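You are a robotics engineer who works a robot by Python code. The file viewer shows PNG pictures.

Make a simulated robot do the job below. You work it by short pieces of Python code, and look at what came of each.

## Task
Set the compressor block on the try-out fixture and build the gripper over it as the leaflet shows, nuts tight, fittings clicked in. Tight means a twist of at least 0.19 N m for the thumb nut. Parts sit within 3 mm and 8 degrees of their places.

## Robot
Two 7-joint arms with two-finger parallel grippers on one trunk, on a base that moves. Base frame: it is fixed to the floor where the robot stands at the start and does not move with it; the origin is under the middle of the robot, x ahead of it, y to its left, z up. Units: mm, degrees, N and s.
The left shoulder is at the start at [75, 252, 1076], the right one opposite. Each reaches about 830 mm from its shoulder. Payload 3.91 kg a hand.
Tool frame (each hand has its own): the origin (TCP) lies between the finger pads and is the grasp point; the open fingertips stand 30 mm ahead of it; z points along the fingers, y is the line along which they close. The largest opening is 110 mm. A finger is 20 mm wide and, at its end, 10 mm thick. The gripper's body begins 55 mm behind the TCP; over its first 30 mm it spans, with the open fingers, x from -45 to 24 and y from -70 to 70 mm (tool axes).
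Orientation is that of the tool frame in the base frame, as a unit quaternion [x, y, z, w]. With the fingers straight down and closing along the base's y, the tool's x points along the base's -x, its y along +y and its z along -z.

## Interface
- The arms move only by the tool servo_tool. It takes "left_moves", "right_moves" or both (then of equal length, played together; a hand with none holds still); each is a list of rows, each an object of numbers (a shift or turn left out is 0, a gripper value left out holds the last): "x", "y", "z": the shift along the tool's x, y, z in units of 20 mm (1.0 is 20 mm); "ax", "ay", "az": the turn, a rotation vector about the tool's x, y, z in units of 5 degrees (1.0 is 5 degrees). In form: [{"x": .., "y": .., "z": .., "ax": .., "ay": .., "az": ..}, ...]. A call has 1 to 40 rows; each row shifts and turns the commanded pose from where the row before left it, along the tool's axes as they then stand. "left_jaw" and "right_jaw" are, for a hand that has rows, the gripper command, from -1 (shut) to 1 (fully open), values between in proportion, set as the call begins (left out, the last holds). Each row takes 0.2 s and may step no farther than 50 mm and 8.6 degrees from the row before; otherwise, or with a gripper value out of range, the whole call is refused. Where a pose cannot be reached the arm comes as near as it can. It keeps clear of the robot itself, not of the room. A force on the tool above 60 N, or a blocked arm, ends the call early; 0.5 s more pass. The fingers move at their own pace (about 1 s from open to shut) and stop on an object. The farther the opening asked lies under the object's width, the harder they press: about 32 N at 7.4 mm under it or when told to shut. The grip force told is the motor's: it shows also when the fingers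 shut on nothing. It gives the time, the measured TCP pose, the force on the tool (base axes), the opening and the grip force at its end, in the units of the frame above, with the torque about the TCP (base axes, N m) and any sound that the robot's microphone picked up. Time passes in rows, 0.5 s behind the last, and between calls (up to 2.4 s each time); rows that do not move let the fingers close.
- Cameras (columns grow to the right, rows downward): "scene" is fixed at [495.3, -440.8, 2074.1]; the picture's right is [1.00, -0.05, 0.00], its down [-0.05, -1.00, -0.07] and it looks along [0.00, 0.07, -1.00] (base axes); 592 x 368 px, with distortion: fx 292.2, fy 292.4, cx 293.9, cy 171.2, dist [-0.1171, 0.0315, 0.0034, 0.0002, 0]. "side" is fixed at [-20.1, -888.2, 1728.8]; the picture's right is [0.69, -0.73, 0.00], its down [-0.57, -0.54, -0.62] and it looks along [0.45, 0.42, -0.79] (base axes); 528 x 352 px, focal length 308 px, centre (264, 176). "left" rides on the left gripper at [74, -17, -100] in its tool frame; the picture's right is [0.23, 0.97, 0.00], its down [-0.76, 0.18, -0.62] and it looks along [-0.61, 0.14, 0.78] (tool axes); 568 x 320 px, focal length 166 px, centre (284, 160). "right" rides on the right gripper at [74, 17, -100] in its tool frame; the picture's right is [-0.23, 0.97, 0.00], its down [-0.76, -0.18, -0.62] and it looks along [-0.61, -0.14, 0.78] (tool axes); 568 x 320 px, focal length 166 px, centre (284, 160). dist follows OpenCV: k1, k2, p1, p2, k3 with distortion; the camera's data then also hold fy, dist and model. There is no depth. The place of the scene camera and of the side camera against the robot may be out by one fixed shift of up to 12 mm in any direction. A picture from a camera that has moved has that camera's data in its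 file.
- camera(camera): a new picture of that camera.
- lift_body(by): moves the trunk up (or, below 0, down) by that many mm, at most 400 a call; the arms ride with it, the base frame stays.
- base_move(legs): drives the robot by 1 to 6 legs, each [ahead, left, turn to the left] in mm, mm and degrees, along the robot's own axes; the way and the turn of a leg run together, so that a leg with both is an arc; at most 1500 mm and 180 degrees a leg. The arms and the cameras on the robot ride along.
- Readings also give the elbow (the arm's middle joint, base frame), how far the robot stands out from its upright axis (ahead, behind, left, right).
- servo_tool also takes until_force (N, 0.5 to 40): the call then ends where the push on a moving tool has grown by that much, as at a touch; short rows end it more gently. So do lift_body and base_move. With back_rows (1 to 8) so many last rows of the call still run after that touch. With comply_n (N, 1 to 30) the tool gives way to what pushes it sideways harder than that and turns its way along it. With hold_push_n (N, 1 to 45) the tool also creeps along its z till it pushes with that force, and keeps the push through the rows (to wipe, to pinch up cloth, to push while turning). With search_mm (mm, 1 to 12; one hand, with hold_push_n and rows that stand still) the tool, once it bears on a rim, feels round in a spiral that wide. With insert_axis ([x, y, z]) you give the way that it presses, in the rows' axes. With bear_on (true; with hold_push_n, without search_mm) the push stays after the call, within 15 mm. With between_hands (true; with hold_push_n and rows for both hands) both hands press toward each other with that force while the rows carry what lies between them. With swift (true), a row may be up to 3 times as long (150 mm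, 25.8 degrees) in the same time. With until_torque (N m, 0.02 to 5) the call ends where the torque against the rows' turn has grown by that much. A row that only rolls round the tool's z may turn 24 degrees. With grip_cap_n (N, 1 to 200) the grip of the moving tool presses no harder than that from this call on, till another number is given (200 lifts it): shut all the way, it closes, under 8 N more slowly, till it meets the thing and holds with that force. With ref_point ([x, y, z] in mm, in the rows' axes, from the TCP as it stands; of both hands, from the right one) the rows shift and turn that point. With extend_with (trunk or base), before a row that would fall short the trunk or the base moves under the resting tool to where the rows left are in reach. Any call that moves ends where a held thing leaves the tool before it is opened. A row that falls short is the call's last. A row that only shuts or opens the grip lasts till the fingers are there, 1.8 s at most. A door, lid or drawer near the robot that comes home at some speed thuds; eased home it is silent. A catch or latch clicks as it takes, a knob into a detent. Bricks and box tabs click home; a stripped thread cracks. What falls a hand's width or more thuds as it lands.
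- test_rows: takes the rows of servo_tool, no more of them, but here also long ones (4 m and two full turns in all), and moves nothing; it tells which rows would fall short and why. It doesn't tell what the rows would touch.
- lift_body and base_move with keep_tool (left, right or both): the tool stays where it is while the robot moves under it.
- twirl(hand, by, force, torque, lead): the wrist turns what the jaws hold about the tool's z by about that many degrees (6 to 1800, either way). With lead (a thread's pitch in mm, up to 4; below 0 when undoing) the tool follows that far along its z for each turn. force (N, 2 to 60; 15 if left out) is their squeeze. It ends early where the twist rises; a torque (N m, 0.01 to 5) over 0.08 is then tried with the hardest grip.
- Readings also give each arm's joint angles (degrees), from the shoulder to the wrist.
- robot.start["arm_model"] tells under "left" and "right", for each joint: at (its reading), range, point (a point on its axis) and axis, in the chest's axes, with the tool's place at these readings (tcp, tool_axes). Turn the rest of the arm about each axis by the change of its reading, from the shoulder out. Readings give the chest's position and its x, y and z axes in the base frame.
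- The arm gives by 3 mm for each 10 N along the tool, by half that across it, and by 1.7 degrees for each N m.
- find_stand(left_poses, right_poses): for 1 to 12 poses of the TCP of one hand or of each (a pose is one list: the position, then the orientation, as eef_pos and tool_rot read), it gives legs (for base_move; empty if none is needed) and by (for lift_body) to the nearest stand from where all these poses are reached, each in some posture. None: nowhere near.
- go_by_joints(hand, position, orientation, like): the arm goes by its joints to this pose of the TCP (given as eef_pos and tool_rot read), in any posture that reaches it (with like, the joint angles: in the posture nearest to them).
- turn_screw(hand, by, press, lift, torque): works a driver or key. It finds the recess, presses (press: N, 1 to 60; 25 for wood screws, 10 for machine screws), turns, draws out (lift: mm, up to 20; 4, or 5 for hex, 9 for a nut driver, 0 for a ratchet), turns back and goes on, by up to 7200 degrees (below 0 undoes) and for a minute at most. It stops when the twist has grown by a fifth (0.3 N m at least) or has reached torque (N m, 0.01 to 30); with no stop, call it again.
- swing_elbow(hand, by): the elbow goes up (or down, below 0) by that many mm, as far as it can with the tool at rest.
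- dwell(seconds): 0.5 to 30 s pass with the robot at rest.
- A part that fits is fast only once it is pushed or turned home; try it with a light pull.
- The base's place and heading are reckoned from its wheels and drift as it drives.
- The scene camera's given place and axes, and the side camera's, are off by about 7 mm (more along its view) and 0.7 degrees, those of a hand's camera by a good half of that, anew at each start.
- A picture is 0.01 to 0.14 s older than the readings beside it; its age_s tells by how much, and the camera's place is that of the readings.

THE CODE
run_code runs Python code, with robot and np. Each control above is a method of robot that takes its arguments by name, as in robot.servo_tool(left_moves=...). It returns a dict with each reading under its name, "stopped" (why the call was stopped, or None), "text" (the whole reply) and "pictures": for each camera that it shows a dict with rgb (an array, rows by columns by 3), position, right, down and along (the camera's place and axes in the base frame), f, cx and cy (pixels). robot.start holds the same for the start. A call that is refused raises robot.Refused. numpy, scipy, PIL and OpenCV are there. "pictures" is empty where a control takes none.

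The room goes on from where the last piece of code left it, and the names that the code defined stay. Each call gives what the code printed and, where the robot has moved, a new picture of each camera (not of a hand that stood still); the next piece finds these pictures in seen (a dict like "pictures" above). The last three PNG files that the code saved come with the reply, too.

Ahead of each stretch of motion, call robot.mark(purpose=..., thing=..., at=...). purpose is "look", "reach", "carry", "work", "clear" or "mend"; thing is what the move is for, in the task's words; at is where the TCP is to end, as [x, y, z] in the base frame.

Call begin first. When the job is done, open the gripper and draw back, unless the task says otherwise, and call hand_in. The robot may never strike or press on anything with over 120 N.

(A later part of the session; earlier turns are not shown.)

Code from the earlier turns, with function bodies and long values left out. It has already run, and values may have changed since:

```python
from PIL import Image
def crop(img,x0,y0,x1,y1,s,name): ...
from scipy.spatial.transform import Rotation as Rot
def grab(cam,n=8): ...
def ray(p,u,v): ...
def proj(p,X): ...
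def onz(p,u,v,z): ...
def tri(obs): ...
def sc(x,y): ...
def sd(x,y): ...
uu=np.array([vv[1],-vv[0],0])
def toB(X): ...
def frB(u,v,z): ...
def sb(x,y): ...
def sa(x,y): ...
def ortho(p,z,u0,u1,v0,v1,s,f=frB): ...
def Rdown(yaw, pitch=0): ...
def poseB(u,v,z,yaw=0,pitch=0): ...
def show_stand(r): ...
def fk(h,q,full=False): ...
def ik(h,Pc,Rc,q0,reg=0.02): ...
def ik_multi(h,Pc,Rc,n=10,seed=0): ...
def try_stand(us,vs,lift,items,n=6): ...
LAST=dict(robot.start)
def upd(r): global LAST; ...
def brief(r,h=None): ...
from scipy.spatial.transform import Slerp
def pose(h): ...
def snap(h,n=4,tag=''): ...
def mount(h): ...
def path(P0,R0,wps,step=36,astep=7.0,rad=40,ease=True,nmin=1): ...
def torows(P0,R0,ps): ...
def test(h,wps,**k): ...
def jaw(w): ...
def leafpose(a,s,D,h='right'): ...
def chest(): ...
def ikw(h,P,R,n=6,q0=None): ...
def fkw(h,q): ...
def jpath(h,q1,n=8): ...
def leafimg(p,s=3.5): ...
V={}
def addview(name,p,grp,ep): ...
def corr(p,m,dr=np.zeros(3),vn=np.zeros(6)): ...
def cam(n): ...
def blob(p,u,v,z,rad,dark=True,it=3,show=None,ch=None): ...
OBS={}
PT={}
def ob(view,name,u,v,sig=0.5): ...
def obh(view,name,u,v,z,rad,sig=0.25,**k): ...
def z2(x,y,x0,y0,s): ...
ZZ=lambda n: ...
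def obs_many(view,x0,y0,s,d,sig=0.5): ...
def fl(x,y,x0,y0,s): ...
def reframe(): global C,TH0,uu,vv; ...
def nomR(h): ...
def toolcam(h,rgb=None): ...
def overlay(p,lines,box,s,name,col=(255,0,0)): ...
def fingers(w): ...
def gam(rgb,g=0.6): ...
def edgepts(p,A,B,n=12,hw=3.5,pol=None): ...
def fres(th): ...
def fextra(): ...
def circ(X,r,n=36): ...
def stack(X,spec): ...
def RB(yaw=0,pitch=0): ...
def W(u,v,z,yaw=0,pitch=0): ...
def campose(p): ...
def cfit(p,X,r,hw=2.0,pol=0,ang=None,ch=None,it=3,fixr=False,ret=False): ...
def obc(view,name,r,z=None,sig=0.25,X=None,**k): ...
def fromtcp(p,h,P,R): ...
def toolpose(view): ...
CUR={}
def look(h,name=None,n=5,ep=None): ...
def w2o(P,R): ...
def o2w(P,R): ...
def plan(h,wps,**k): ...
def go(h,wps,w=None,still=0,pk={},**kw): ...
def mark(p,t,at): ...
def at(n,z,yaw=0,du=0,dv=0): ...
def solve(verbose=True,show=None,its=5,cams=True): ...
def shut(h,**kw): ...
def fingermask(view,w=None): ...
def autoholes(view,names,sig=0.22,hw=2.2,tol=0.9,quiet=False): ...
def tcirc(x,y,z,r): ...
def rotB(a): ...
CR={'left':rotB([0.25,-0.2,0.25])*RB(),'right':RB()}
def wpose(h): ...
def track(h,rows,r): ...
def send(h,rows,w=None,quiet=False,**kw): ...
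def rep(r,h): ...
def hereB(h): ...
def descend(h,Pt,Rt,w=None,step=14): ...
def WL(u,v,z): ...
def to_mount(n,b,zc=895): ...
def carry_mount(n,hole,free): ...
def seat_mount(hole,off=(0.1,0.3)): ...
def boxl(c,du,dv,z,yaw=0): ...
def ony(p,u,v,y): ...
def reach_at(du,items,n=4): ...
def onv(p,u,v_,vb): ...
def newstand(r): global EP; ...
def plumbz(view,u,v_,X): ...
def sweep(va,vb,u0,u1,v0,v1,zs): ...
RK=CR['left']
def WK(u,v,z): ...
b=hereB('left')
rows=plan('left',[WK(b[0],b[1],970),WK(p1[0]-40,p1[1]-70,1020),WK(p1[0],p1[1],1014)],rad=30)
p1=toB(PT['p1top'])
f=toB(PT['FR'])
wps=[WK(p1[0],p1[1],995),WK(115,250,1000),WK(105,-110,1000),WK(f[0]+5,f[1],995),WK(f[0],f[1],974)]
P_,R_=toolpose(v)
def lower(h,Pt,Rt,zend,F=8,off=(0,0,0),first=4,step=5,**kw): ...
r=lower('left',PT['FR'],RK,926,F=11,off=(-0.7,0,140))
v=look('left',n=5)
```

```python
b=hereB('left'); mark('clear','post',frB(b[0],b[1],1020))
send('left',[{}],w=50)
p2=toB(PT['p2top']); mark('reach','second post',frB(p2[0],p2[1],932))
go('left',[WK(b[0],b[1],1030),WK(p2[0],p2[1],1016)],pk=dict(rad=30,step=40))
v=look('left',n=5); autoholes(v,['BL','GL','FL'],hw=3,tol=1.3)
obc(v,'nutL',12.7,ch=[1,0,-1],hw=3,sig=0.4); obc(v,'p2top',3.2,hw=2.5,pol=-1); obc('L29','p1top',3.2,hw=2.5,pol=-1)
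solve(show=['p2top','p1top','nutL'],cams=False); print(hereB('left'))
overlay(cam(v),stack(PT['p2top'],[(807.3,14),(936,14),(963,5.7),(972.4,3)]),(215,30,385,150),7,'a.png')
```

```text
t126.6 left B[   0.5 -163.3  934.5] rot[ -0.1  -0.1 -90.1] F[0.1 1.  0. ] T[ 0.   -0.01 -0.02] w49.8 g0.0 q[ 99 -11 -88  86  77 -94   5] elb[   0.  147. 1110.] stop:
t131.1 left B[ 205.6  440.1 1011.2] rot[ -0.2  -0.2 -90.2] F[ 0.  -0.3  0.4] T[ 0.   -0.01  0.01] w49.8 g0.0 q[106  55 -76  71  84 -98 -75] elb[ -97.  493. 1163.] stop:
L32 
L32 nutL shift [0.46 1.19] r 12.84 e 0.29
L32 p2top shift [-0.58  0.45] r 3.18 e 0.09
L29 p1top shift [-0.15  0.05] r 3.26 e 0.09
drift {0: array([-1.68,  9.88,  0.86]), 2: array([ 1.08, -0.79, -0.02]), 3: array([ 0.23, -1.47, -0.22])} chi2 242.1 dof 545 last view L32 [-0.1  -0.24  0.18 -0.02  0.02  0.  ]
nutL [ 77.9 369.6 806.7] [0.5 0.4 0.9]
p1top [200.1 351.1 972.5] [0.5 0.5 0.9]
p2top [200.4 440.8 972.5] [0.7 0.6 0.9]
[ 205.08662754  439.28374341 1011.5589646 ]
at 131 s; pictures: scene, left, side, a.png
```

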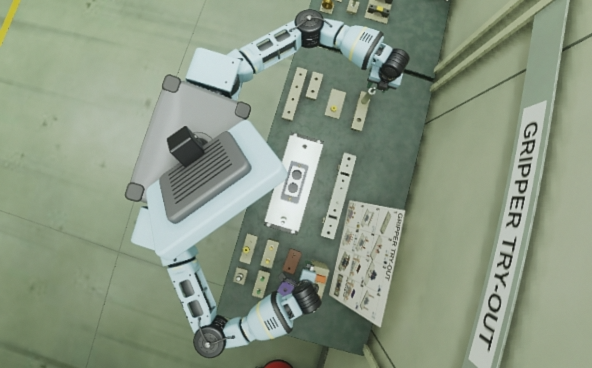

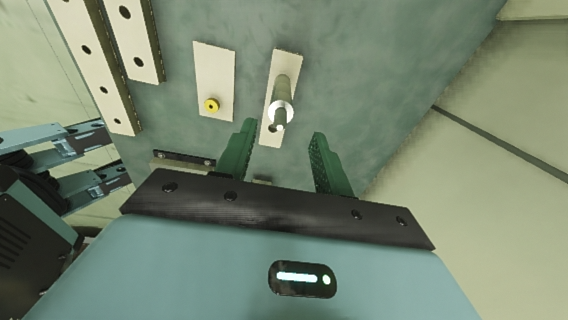

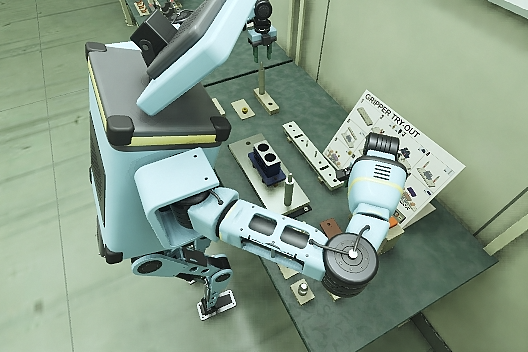

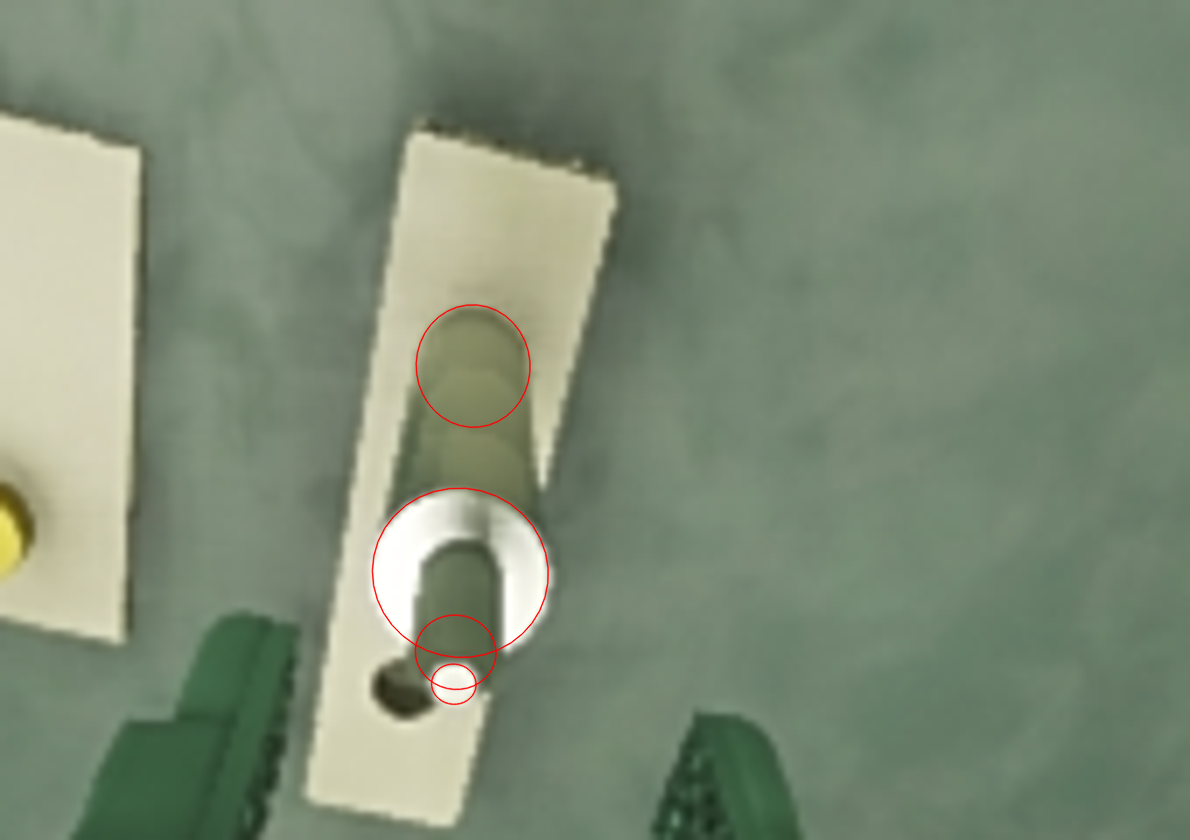

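```python
CR['left']=rotB([-0.33,0,-0.33])*CR['left']; RK=CR['left']
p2=toB(PT['p2top'])
descend('left',frB(p2[0],p2[1],932),RK,step=20)
r=shut('left'); assert 24<r['left_width']<30
f=toB(PT['FL']); mark('carry','second post',frB(f[0],f[1],934))
go('left',[WK(p2[0],p2[1],997),WK(f[0]+5,f[1]+6,997),WK(f[0],f[1],974)],pk=dict(rad=28,step=34))
v=look('left',n=5); autoholes(v,['BL','GL','YL','YR','GR'],hw=3,tol=1.3); solve(show=[],cams=False); P_,R_=toolpose(v); print(toB(P_),R_.inv().apply(PT['FL']-P_))
overlay(cam(v),[circ(PT['FL'],9.8),[PT['fxNL'],PT['fxFL'],PT['fxFR'],PT['fxNR'],PT['fxNL']]],(200,40,380,190),7,'a.png')
overlay(toolcam('left',gam(V[v]['p']['rgb'],0.8)),[tcirc(0,0,124.7,14),tcirc(0,0,-4,14),tcirc(0,0,148,9)],(250,70,325,180),10,'b.png')
```

```text
t132.5 left B[200.8 441.6 932.3] rot[ -0.1  -0.1 -90.1] F[-0.4  0.7  0. ] T[-0.03 -0.02 -0.01] w49.8 g0.1 q[ 98  56 -78  72  83 -88 -74] elb[-105.  497. 1134.] stop:
t133.2 left B[200.7 439.8 933.9] rot[ -0.1  -0.1 -90.1] F[ 0.8 -0.9  2.3] T[-0.03 -0.02 -0.02] w27.9 g32.1 q[ 98  56 -78  72  83 -88 -74] elb[-106.  496. 1140.] stop:
t136.4 left B[  0.5 167.8 973.8] rot[ -0.1  -0.1 -90.1] F[ 0.5 -0.8 -7. ] T[-0.    0.01 -0.01] w27.9 g32.3 q[100  48 -80 131  84 -96  -8] elb[ -74.  467. 1138.] stop:
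L33 BL d[ 0.5 -0.8] r6.8 e0.12; GL d[ 0.1 -0.8] r4.2 e0.10; YL d[ 0.3 -1.2] r5.0 e0.16
drift {0: array([-1.68,  9.87,  0.86]), 2: array([ 1.07, -0.79, -0.02]), 3: array([ 0.26, -1.44, -0.22])} chi2 243.2 dof 551 last view L33 [ 0.16  0.37 -0.22  0.03 -0.    0.02]
[ -0.3722942  167.08084829 973.44966061] [ -0.91863533   1.28998605 164.57616649]
at 136 s; pictures: scene, left, side, a.png, b.png
```

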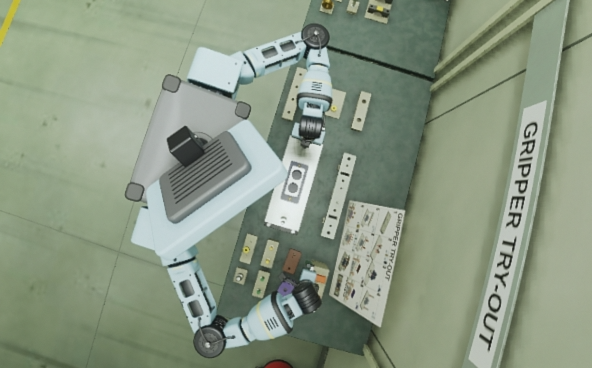

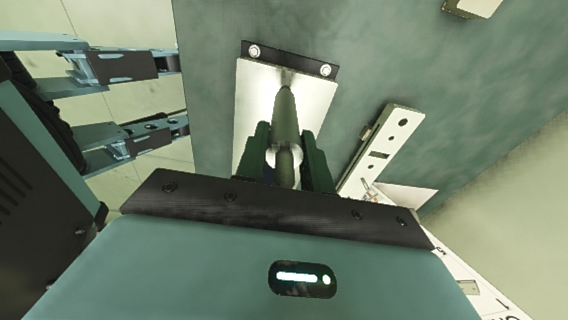

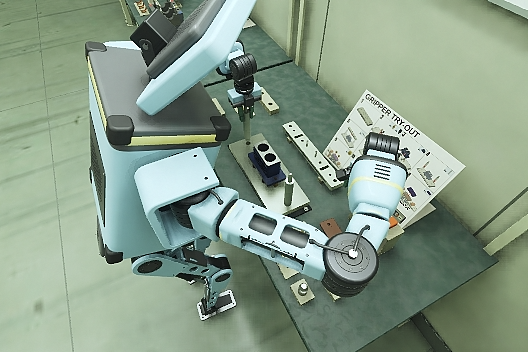

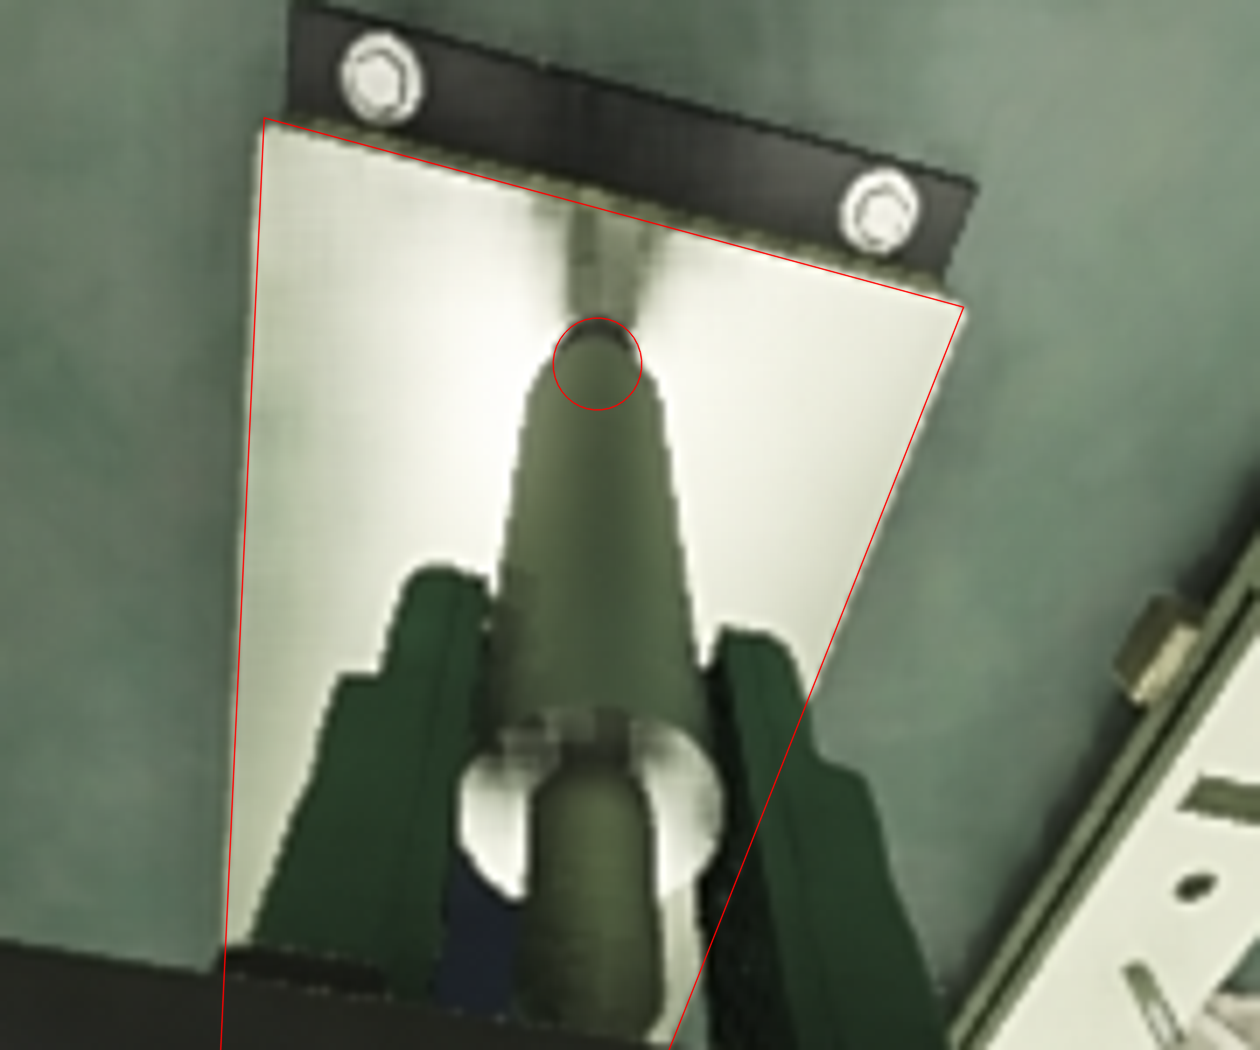

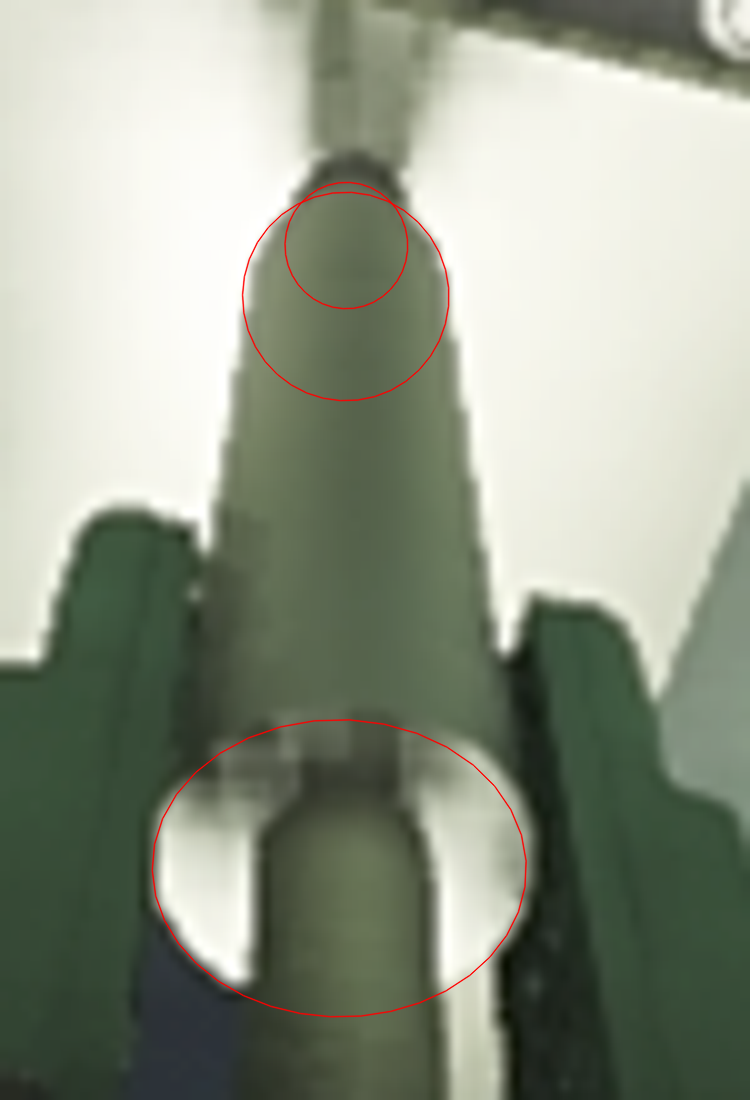

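```python
r=lower('left',PT['FL'],RK,926,F=11,off=(0.1,0.5,140))
v=look('left',n=5); autoholes(v,['BL','GL','YL'],hw=3,tol=1.3,quiet=True); solve(show=['BL','BR','GL','GR','YL','YR'],cams=False); b=hereB('left'); print(b)
assert 932<b[2]<937.5
mark('clear','second post',frB(b[0],b[1],1020))
send('left',[{}],w=76)
bm=toB(np.mean([PT[n] for n in ['BL','BR','GL','GR','YL','YR']],0)); mark('reach','beam',frB(bm[0],bm[1],832))
go('left',[WK(b[0],b[1],1028),WK(bm[0]-55,bm[1]+45,1020),WK(bm[0],bm[1],960),WK(bm[0],bm[1],895)],pk=dict(rad=30,step=38))
v=look('left',n=5); autoholes(v,['BL','GL','YL','YR','GR','BR'],hw=3,tol=1.3); solve(show=[],cams=False); print(hereB('left'),bm)
def armclear(h,X):
    q=LAST[h+'_joint angles']; P,R,pp=fkw(h,q); el=np.array(LAST[h+'_elbow']); wr=pp[5]; sh=pp[1]; o=[]
    for A,B in[(sh,el),(el,wr)]:
        t=np.clip((X-A)@(B-A)/((B-A)@(B-A)),0,1); o.append(round(float(np.linalg.norm(A+t*(B-A)-X))))
    return o
print('arm axis to left post tip',armclear('left',frB(0,166,975)))
overlay(cam(v),[boxl(frB(*bm),55,370,821),boxl(frB(*bm),55,370,797)],(180,0,400,200),5,'a.png')
```

```text
t139.1 left B[  1.  166.3 935.6] rot[ -0.1  -0.  -90.1] F[ 0.1  0.4 -5.7] T[ 0.07  0.01 -0.02] w27.5 g32.0 q[ 95  48 -83 130  78 -93  -9] elb[ -76.  467. 1116.] stop:stopped in row 11 (left hand): the force on the tool changed by as much as was asked; the 
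drift {0: array([-1.68,  9.87,  0.86]), 2: array([ 1.07, -0.78, -0.02]), 3: array([ 0.27, -1.4 , -0.21])} chi2 244.0 dof 557 last view L34 [-0.04  0.32 -0.27  0.02  0.01  0.02]
BL [199.9 166.  821.1] [0.4 0.4 0.8]
BR [ 200.3 -163.8  821.1] [0.5 0.4 0.8]
GL [200.  134.9 821.1] [0.4 0.4 0.7]
GR [ 200.3 -132.8  821.1] [0.5 0.4 0.8]
YL [200.1  67.1 821.1] [0.4 0.4 0.8]
YR [200.2 -64.9 821.1] [0.5 0.3 0.8]
[  1.11905369 165.24803196 934.529844  ]
t139.9 left B[  1.3 166.2 935.8] rot[ -0.1  -0.  -90.1] F[-0.2 -0.5 -0.5] T[0.02 0.01 0.01] w75.5 g0.0 q[ 95  48 -83 130  78 -93  -9] elb[ -76.  467. 1116.] stop:
t142.9 left B[199.7   1.2 892.6] rot[ -0.1  -0.  -90.1] F[-0.4 -0.  -0.5] T[-0.02  0.    0.01] w75.5 g0.2 q[ 98   7 -85  65  76 -87 -32] elb[  14.  248. 1104.] stop:
L35 YL d[-0.1 -0.3] r5.9 e0.09; YR d[-0.7  0.3] r5.6 e0.05
drift {0: array([-1.66,  9.88,  0.86]), 2: array([ 1.1 , -0.78, -0.02]), 3: array([ 0.29, -1.43, -0.2 ])} chi2 246.2 dof 561 last view L35 [ 0.22  0.13  0.33 -0.01 -0.01  0.04]
[198.49222763   1.45578371 892.8503844 ] [200.16179716   1.08862178 821.07568439]
arm axis to left post tip [154, 139]
at 143 s; pictures: scene, left, side, a.png
```

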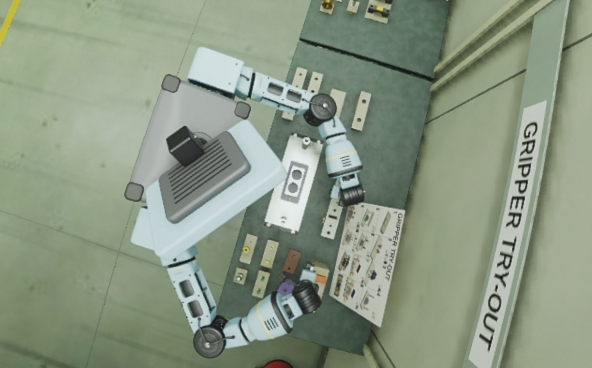

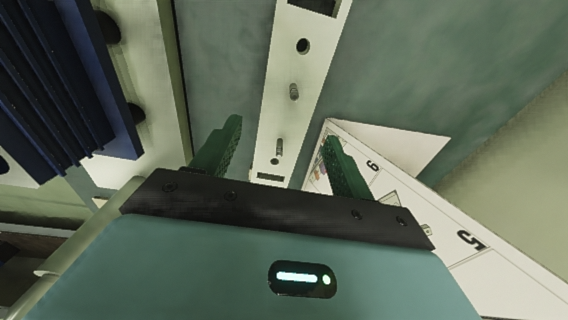

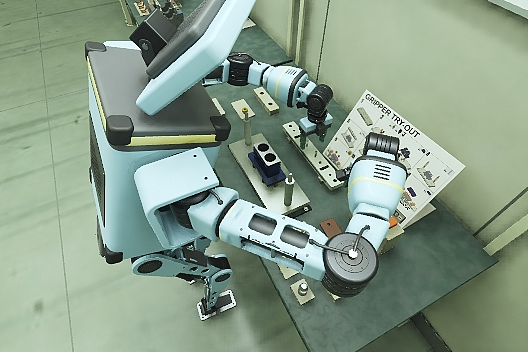

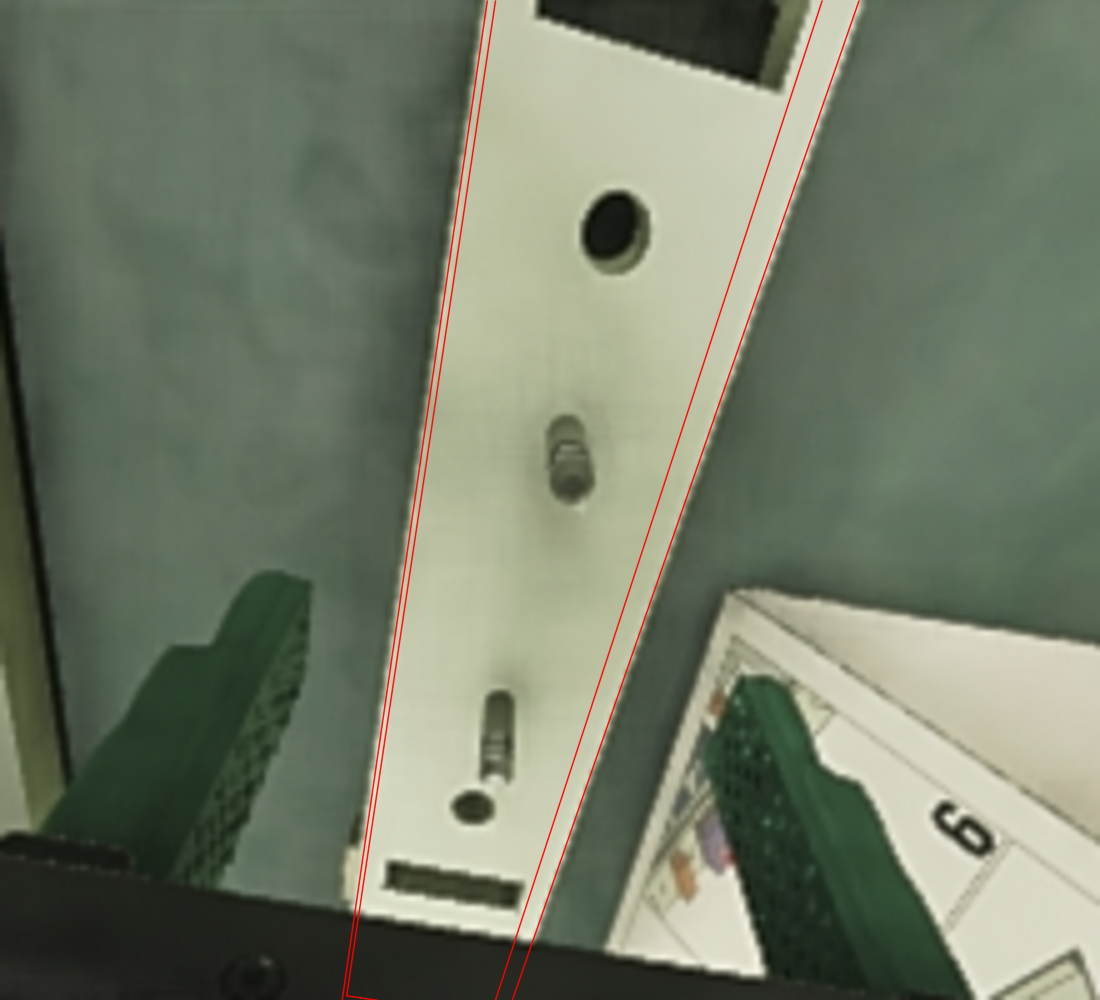

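```python
bm=toB(np.mean([PT[n] for n in ['BL','BR','GL','GR','YL','YR']],0))
descend('left',frB(bm[0],bm[1],832),RK,step=18); print(armclear('left',frB(0,166,975)))
r=shut('left'); assert 52<r['left_width']<60
v=look('left',n=5); autoholes(v,['YL','YR'],hw=3,tol=1.3); solve(show=[],cams=False); P_,R_=toolpose(v); print(toB(P_),[R_.inv().apply(PT[n]-P_).round(2) for n in['BL','YL','YR','BR']]); vgrip=v
fc=toB((PT['FL']+PT['FR'])/2); mark('carry','beam',frB(fc[0],fc[1],972))
go('left',[WK(bm[0],bm[1],930),WK(bm[0]-60,bm[1],1030),WK(fc[0]+10,fc[1],1032),WK(fc[0],fc[1],1024)],pk=dict(rad=30,step=26),still=2)
v=look('left',n=6)
a=overlay(toolcam('left',V[vgrip]['p']['rgb']),[tcirc(66,0,11,5.6),tcirc(-66,0,11,5.6)],(200,0,400,200),4,None); b_=overlay(toolcam('left',V[v]['p']['rgb']),[tcirc(66,0,11,5.6),tcirc(-66,0,11,5.6)],(200,0,400,200),4,None)
Image.fromarray(np.hstack([a,b_])).save('a.png')
overlay(cam(v),[[PT['fxNL'],PT['fxFL'],PT['fxFR'],PT['fxNR'],PT['fxNL']],[PT['lfBL']],[PT['lfTL']],[PT['nutR']]],(100,0,568,220),3,'b.png')
```

```text
t144.4 left B[201.4   0.1 834.1] rot[ -0.1  -0.  -90.2] F[0.7 0.  0.4] T[0.01 0.01 0.02] w75.5 g0.1 q[ 94   5 -88  59  74 -81 -34] elb[   5.  236. 1077.] stop:
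[124, 104]
t145.4 left B[201.6   1.6 833.9] rot[  0.1   0.  -90.1] F[-0.5  0.9  1.1] T[ 0.06  0.31 -0.02] w56.0 g32.4 q[ 94   5 -88  60  74 -81 -34] elb[   6.  239. 1078.] stop:
L36 YL d[ 1.4 -0.3] r6.1 e0.05
drift {0: array([-1.69,  9.87,  0.86]), 2: array([ 1.12, -0.75, -0.03]), 3: array([ 0.16, -1.34, -0.2 ])} chi2 249.3 dof 563 last view L36 [-0.89  0.56 -0.16  0.02  0.02 -0.  ]
[199.84664956   1.44335854 833.98496932] [array([164.6 ,  -0.76,  12.85]), array([65.59,  0.08, 12.97]), array([-66.35,   0.72,  13.  ]), array([-165.24,    1.4 ,   13.05])]
t149.1 left B[   4.6   -0.3 1022.2] rot[ -0.    0.1 -90.1] F[  0.1  -0.7 -10.9] T[-0.03  0.02 -0.01] w56.0 g31.9 q[109  17 -82 115  91 -98   8] elb[  13.  305. 1171.] stop:
at 149 s; pictures: scene, left, side, a.png, b.png
```

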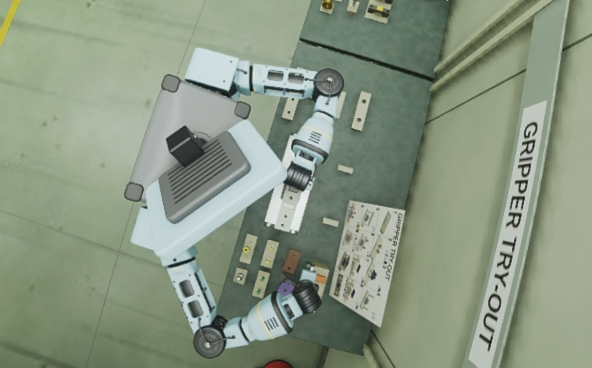

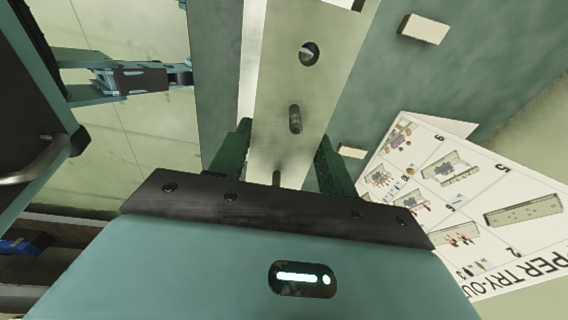

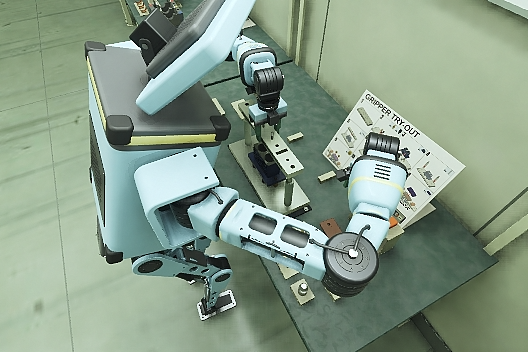

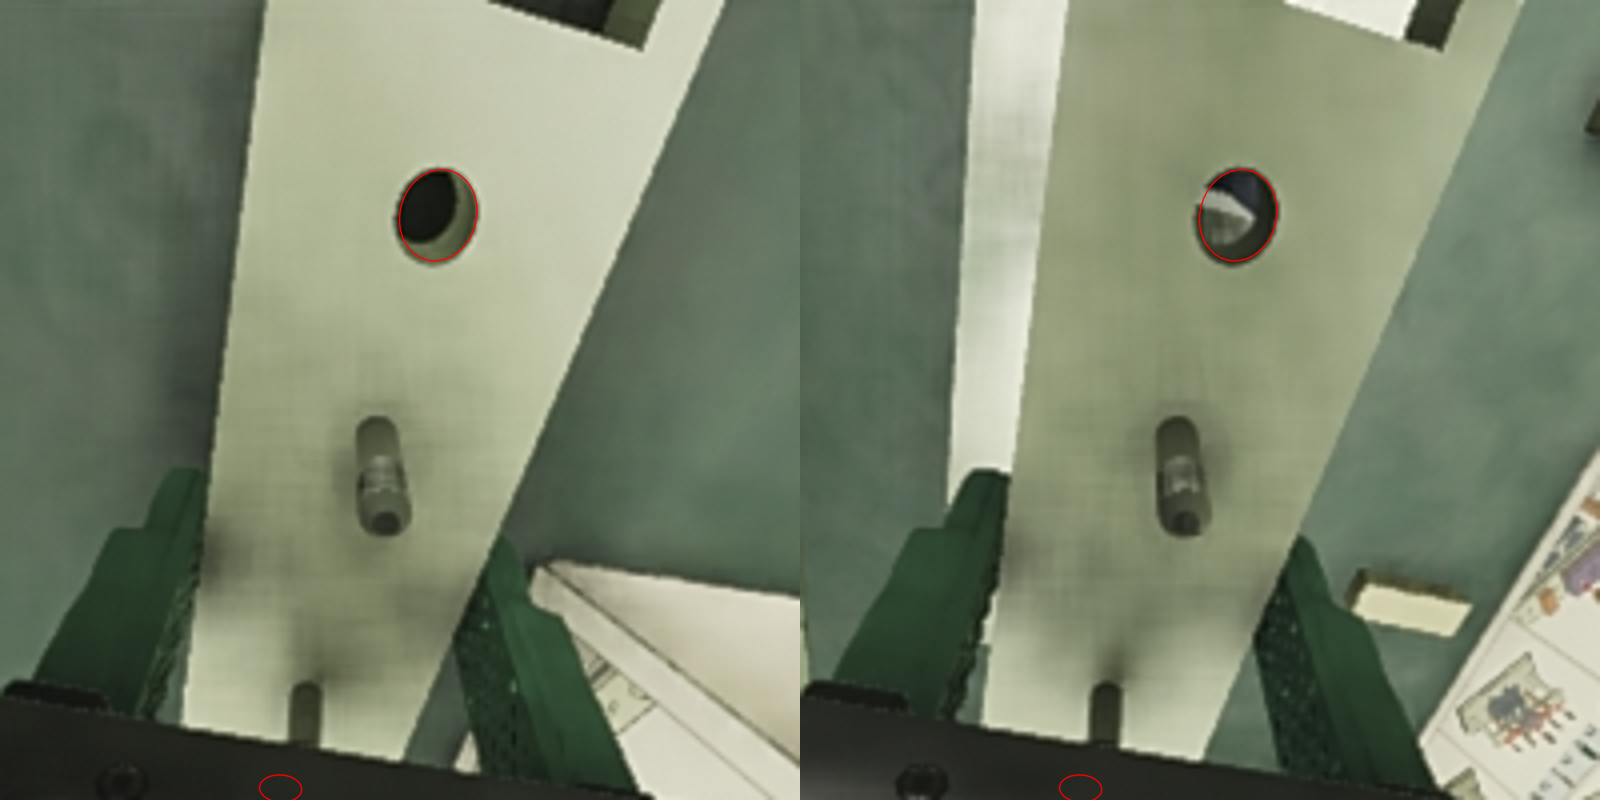

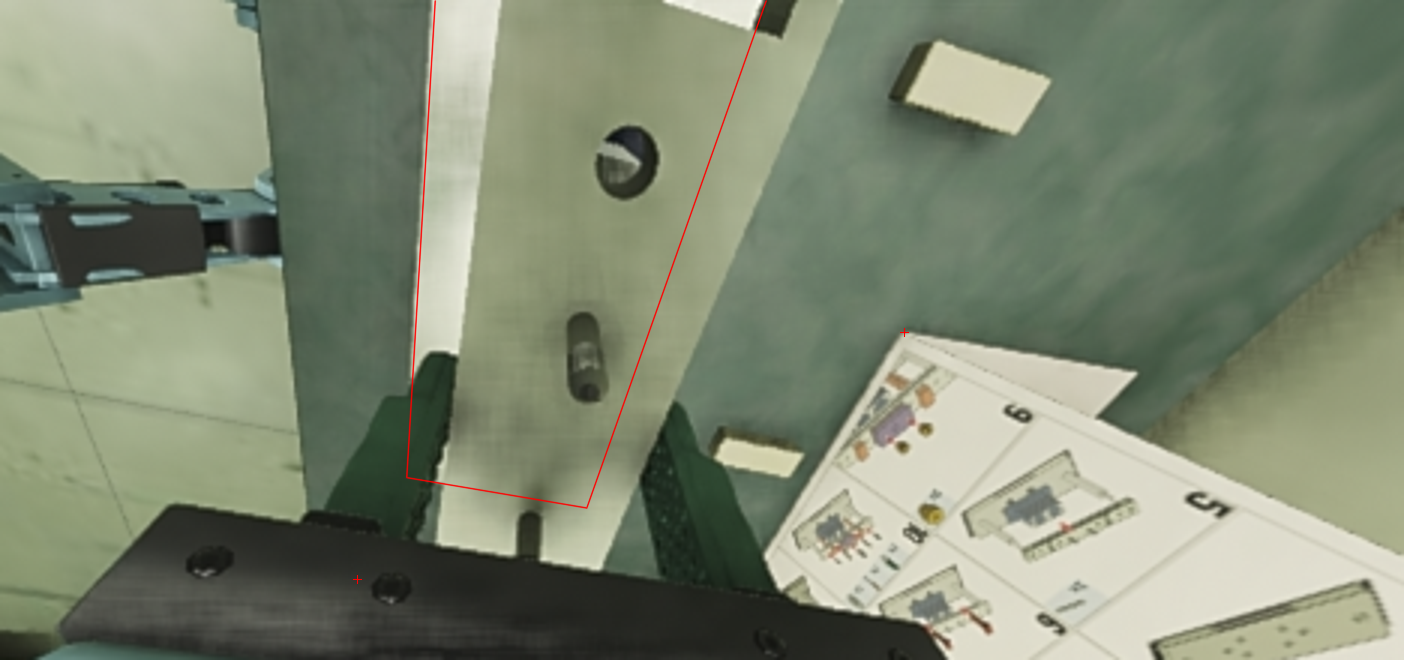

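```python
OBS.pop((vgrip,'YL'),None); ob(v,'lfBL',*z2(903,331,100,0,3),0.6); solve(show=[],cams=False)
t=toolcam('left',V[v]['p']['rgb']); zb=12.5
print(cfit(t,np.array([66,0,zb]),5.8,pol=1))
lines=[]
for y in(-28.5,28.5):
    e=edgepts(t,(15,y,zb),(85,y,zb),16,hw=2.5); X=np.array([onz(t,a,b,zb) for a,b in e[:,:2]]); k=np.polyfit(X[:,0],X[:,1],1); lines.append(k); print(y,k,np.std(X[:,1]-np.polyval(k,X[:,0])))
km=np.mean(lines,0); print('centre line',km,np.degrees(km[0]))
p=cam(v); e=edgepts(p,frB(-74.6,-60,808.9),frB(-74.6,90,808.9),16,hw=3); X=np.array([toB(onz(p,a,b,808.9)) for a,b in e[:,:2]]); k=np.polyfit(X[:,1],X[:,0],1); print('fixture edge',k,np.degrees(k[0]))
for vw in ['L28','L33','L30']:
    p=cam(vw); vr_={'L28':(-40,70),'L33':(60,190),'L30':(-185,-80)}[vw]; e=edgepts(p,frB(-74.6,vr_[0],808.9),frB(-74.6,vr_[1],808.9),16,hw=3); X=np.array([toB(onz(p,a,b,808.9)) for a,b in e[:,:2]]); k=np.polyfit(X[:,1],X[:,0],1); print(vw,k,np.degrees(k[0]))
P_,R_=toolpose(v); print(toB(P_),np.degrees((R_*RB(-90).inv()).as_rotvec()))
for n in['FL','FR']: print(n,toB(PT[n]),R_.inv().apply(frB(*toB(PT[n])[:2],974)-P_))
```

```text
drift {0: array([-1.65,  9.88,  0.86]), 2: array([ 1.1 , -0.78, -0.02]), 3: array([ 0.31, -1.44, -0.2 ])} chi2 246.5 dof 563 last view L37 [ 0.12 -0.04  0.1  -0.01 -0.01  0.  ]
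(array([65.59629657, -0.00769088, 12.5       ]), np.float64(6.10424557820086), np.float64(0.031288946720465956))
-28.5 [ -0.00113784 -27.74629013] 0.11612828150038575
28.5 [-0.0032076  28.17870909] 0.049132722669120124
centre line [-0.00217272  0.21620948] -0.12448762172826768
fixture edge [  0.00362516 -75.6568356 ] 0.2077062053617362
L28 [  0.00606632 -74.83540572] 0.3475747288166665
L33 [  0.00041504 -75.12981232] 0.023779864531319916
L30 [  0.0029222  -74.39450135] 0.16742982467608483
[   4.37013688   -0.12737616 1023.8035952 ] [ 0.16255004  0.1309261  -0.17262806]
FL [  0.53241035 165.90526046 808.88177473] [165.92295725  -4.18413799  50.14008285]
FR [   0.77508357 -163.99791953  808.87865885] [-163.97736432   -2.94848684   49.49351377]
at 149 s; pictures: none, as the robot has not moved
```

```python
fc=(PT['FL']+PT['FR'])/2-0.6*uu
r=lower('left',fc,RK,962,F=16,off=(-0.4,0.2,35),first=3)
v=look('left',n=6); print(hereB('left')); t=toolcam('left',V[v]['p']['rgb']); print(cfit(t,np.array([66,0,zb]),5.8,pol=1))
cur=dict(cam('side')); cur['rgb']=grab('side',8)['rgb']; c0=(PT['FL']+PT['FR'])/2
overlay(cur,[boxl(c0,56,370,961),boxl(c0,56,370,938)]+stack(PT['FR'],[(974,3),(809,14)]),(225,110,315,215),10,'a.png')
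```

```text
t152.5 left B[ -0.7   1.9 972.7] rot[  0.1  -0.1 -90.1] F[ 1.7  0.9 -7.6] T[ 0.02 -0.12  0.  ] w56.0 g31.6 q[104  17 -86 116  84 -95   8] elb[  12.  312. 1142.] stop:stopped in row 14 (left hand): the force on the tool changed by as much as was asked; the 
[ -0.60713611  -0.25732368 973.69743913]
(array([65.59590614,  0.02677271, 12.5       ]), np.float64(6.089046996174591), np.float64(0.037191751171097215))
at 153 s; pictures: scene, left, side, a.png
```

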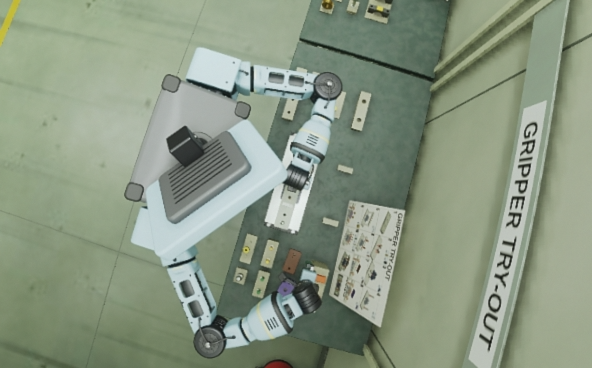

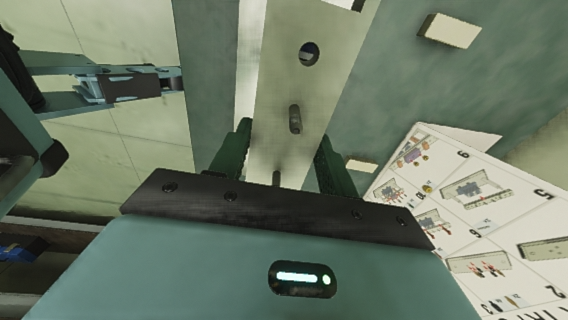

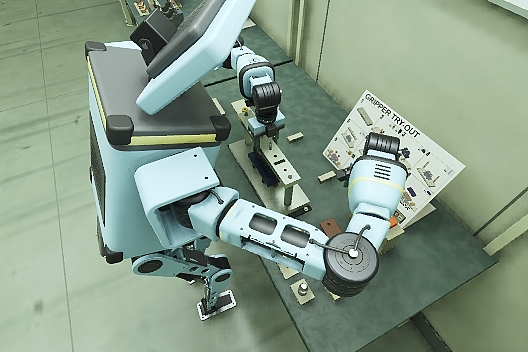

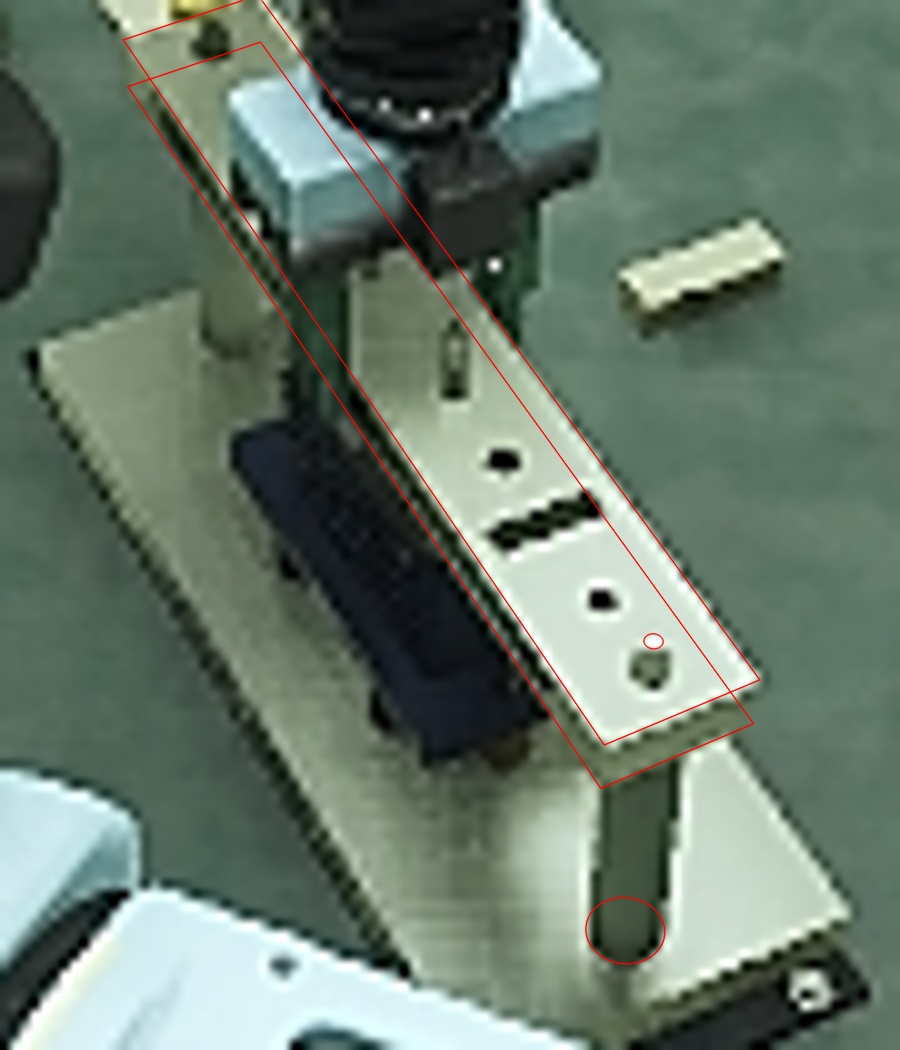

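```python
crop(V['R5']['p']['rgb'],170,35,330,145,9,'a.png'); crop(V['R6']['p']['rgb'],210,85,340,190,10,'b.png')
im=np.ascontiguousarray(V['R3']['p']['rgb'][::-1,::-1]); im2=np.ascontiguousarray(V['R2']['p']['rgb'][::-1,::-1])
A=Image.fromarray(im[182:252,180:262]).resize((820,700),Image.BICUBIC); B=Image.fromarray(im2[226:272,215:272]).resize((855,690),Image.BICUBIC)
Z=Image.new('RGB',(1680,700)); Z.paste(A,(0,0)); Z.paste(B,(825,0)); Z.save('c.png')
```

```text
at 153 s; pictures: a.png, b.png, c.png
```

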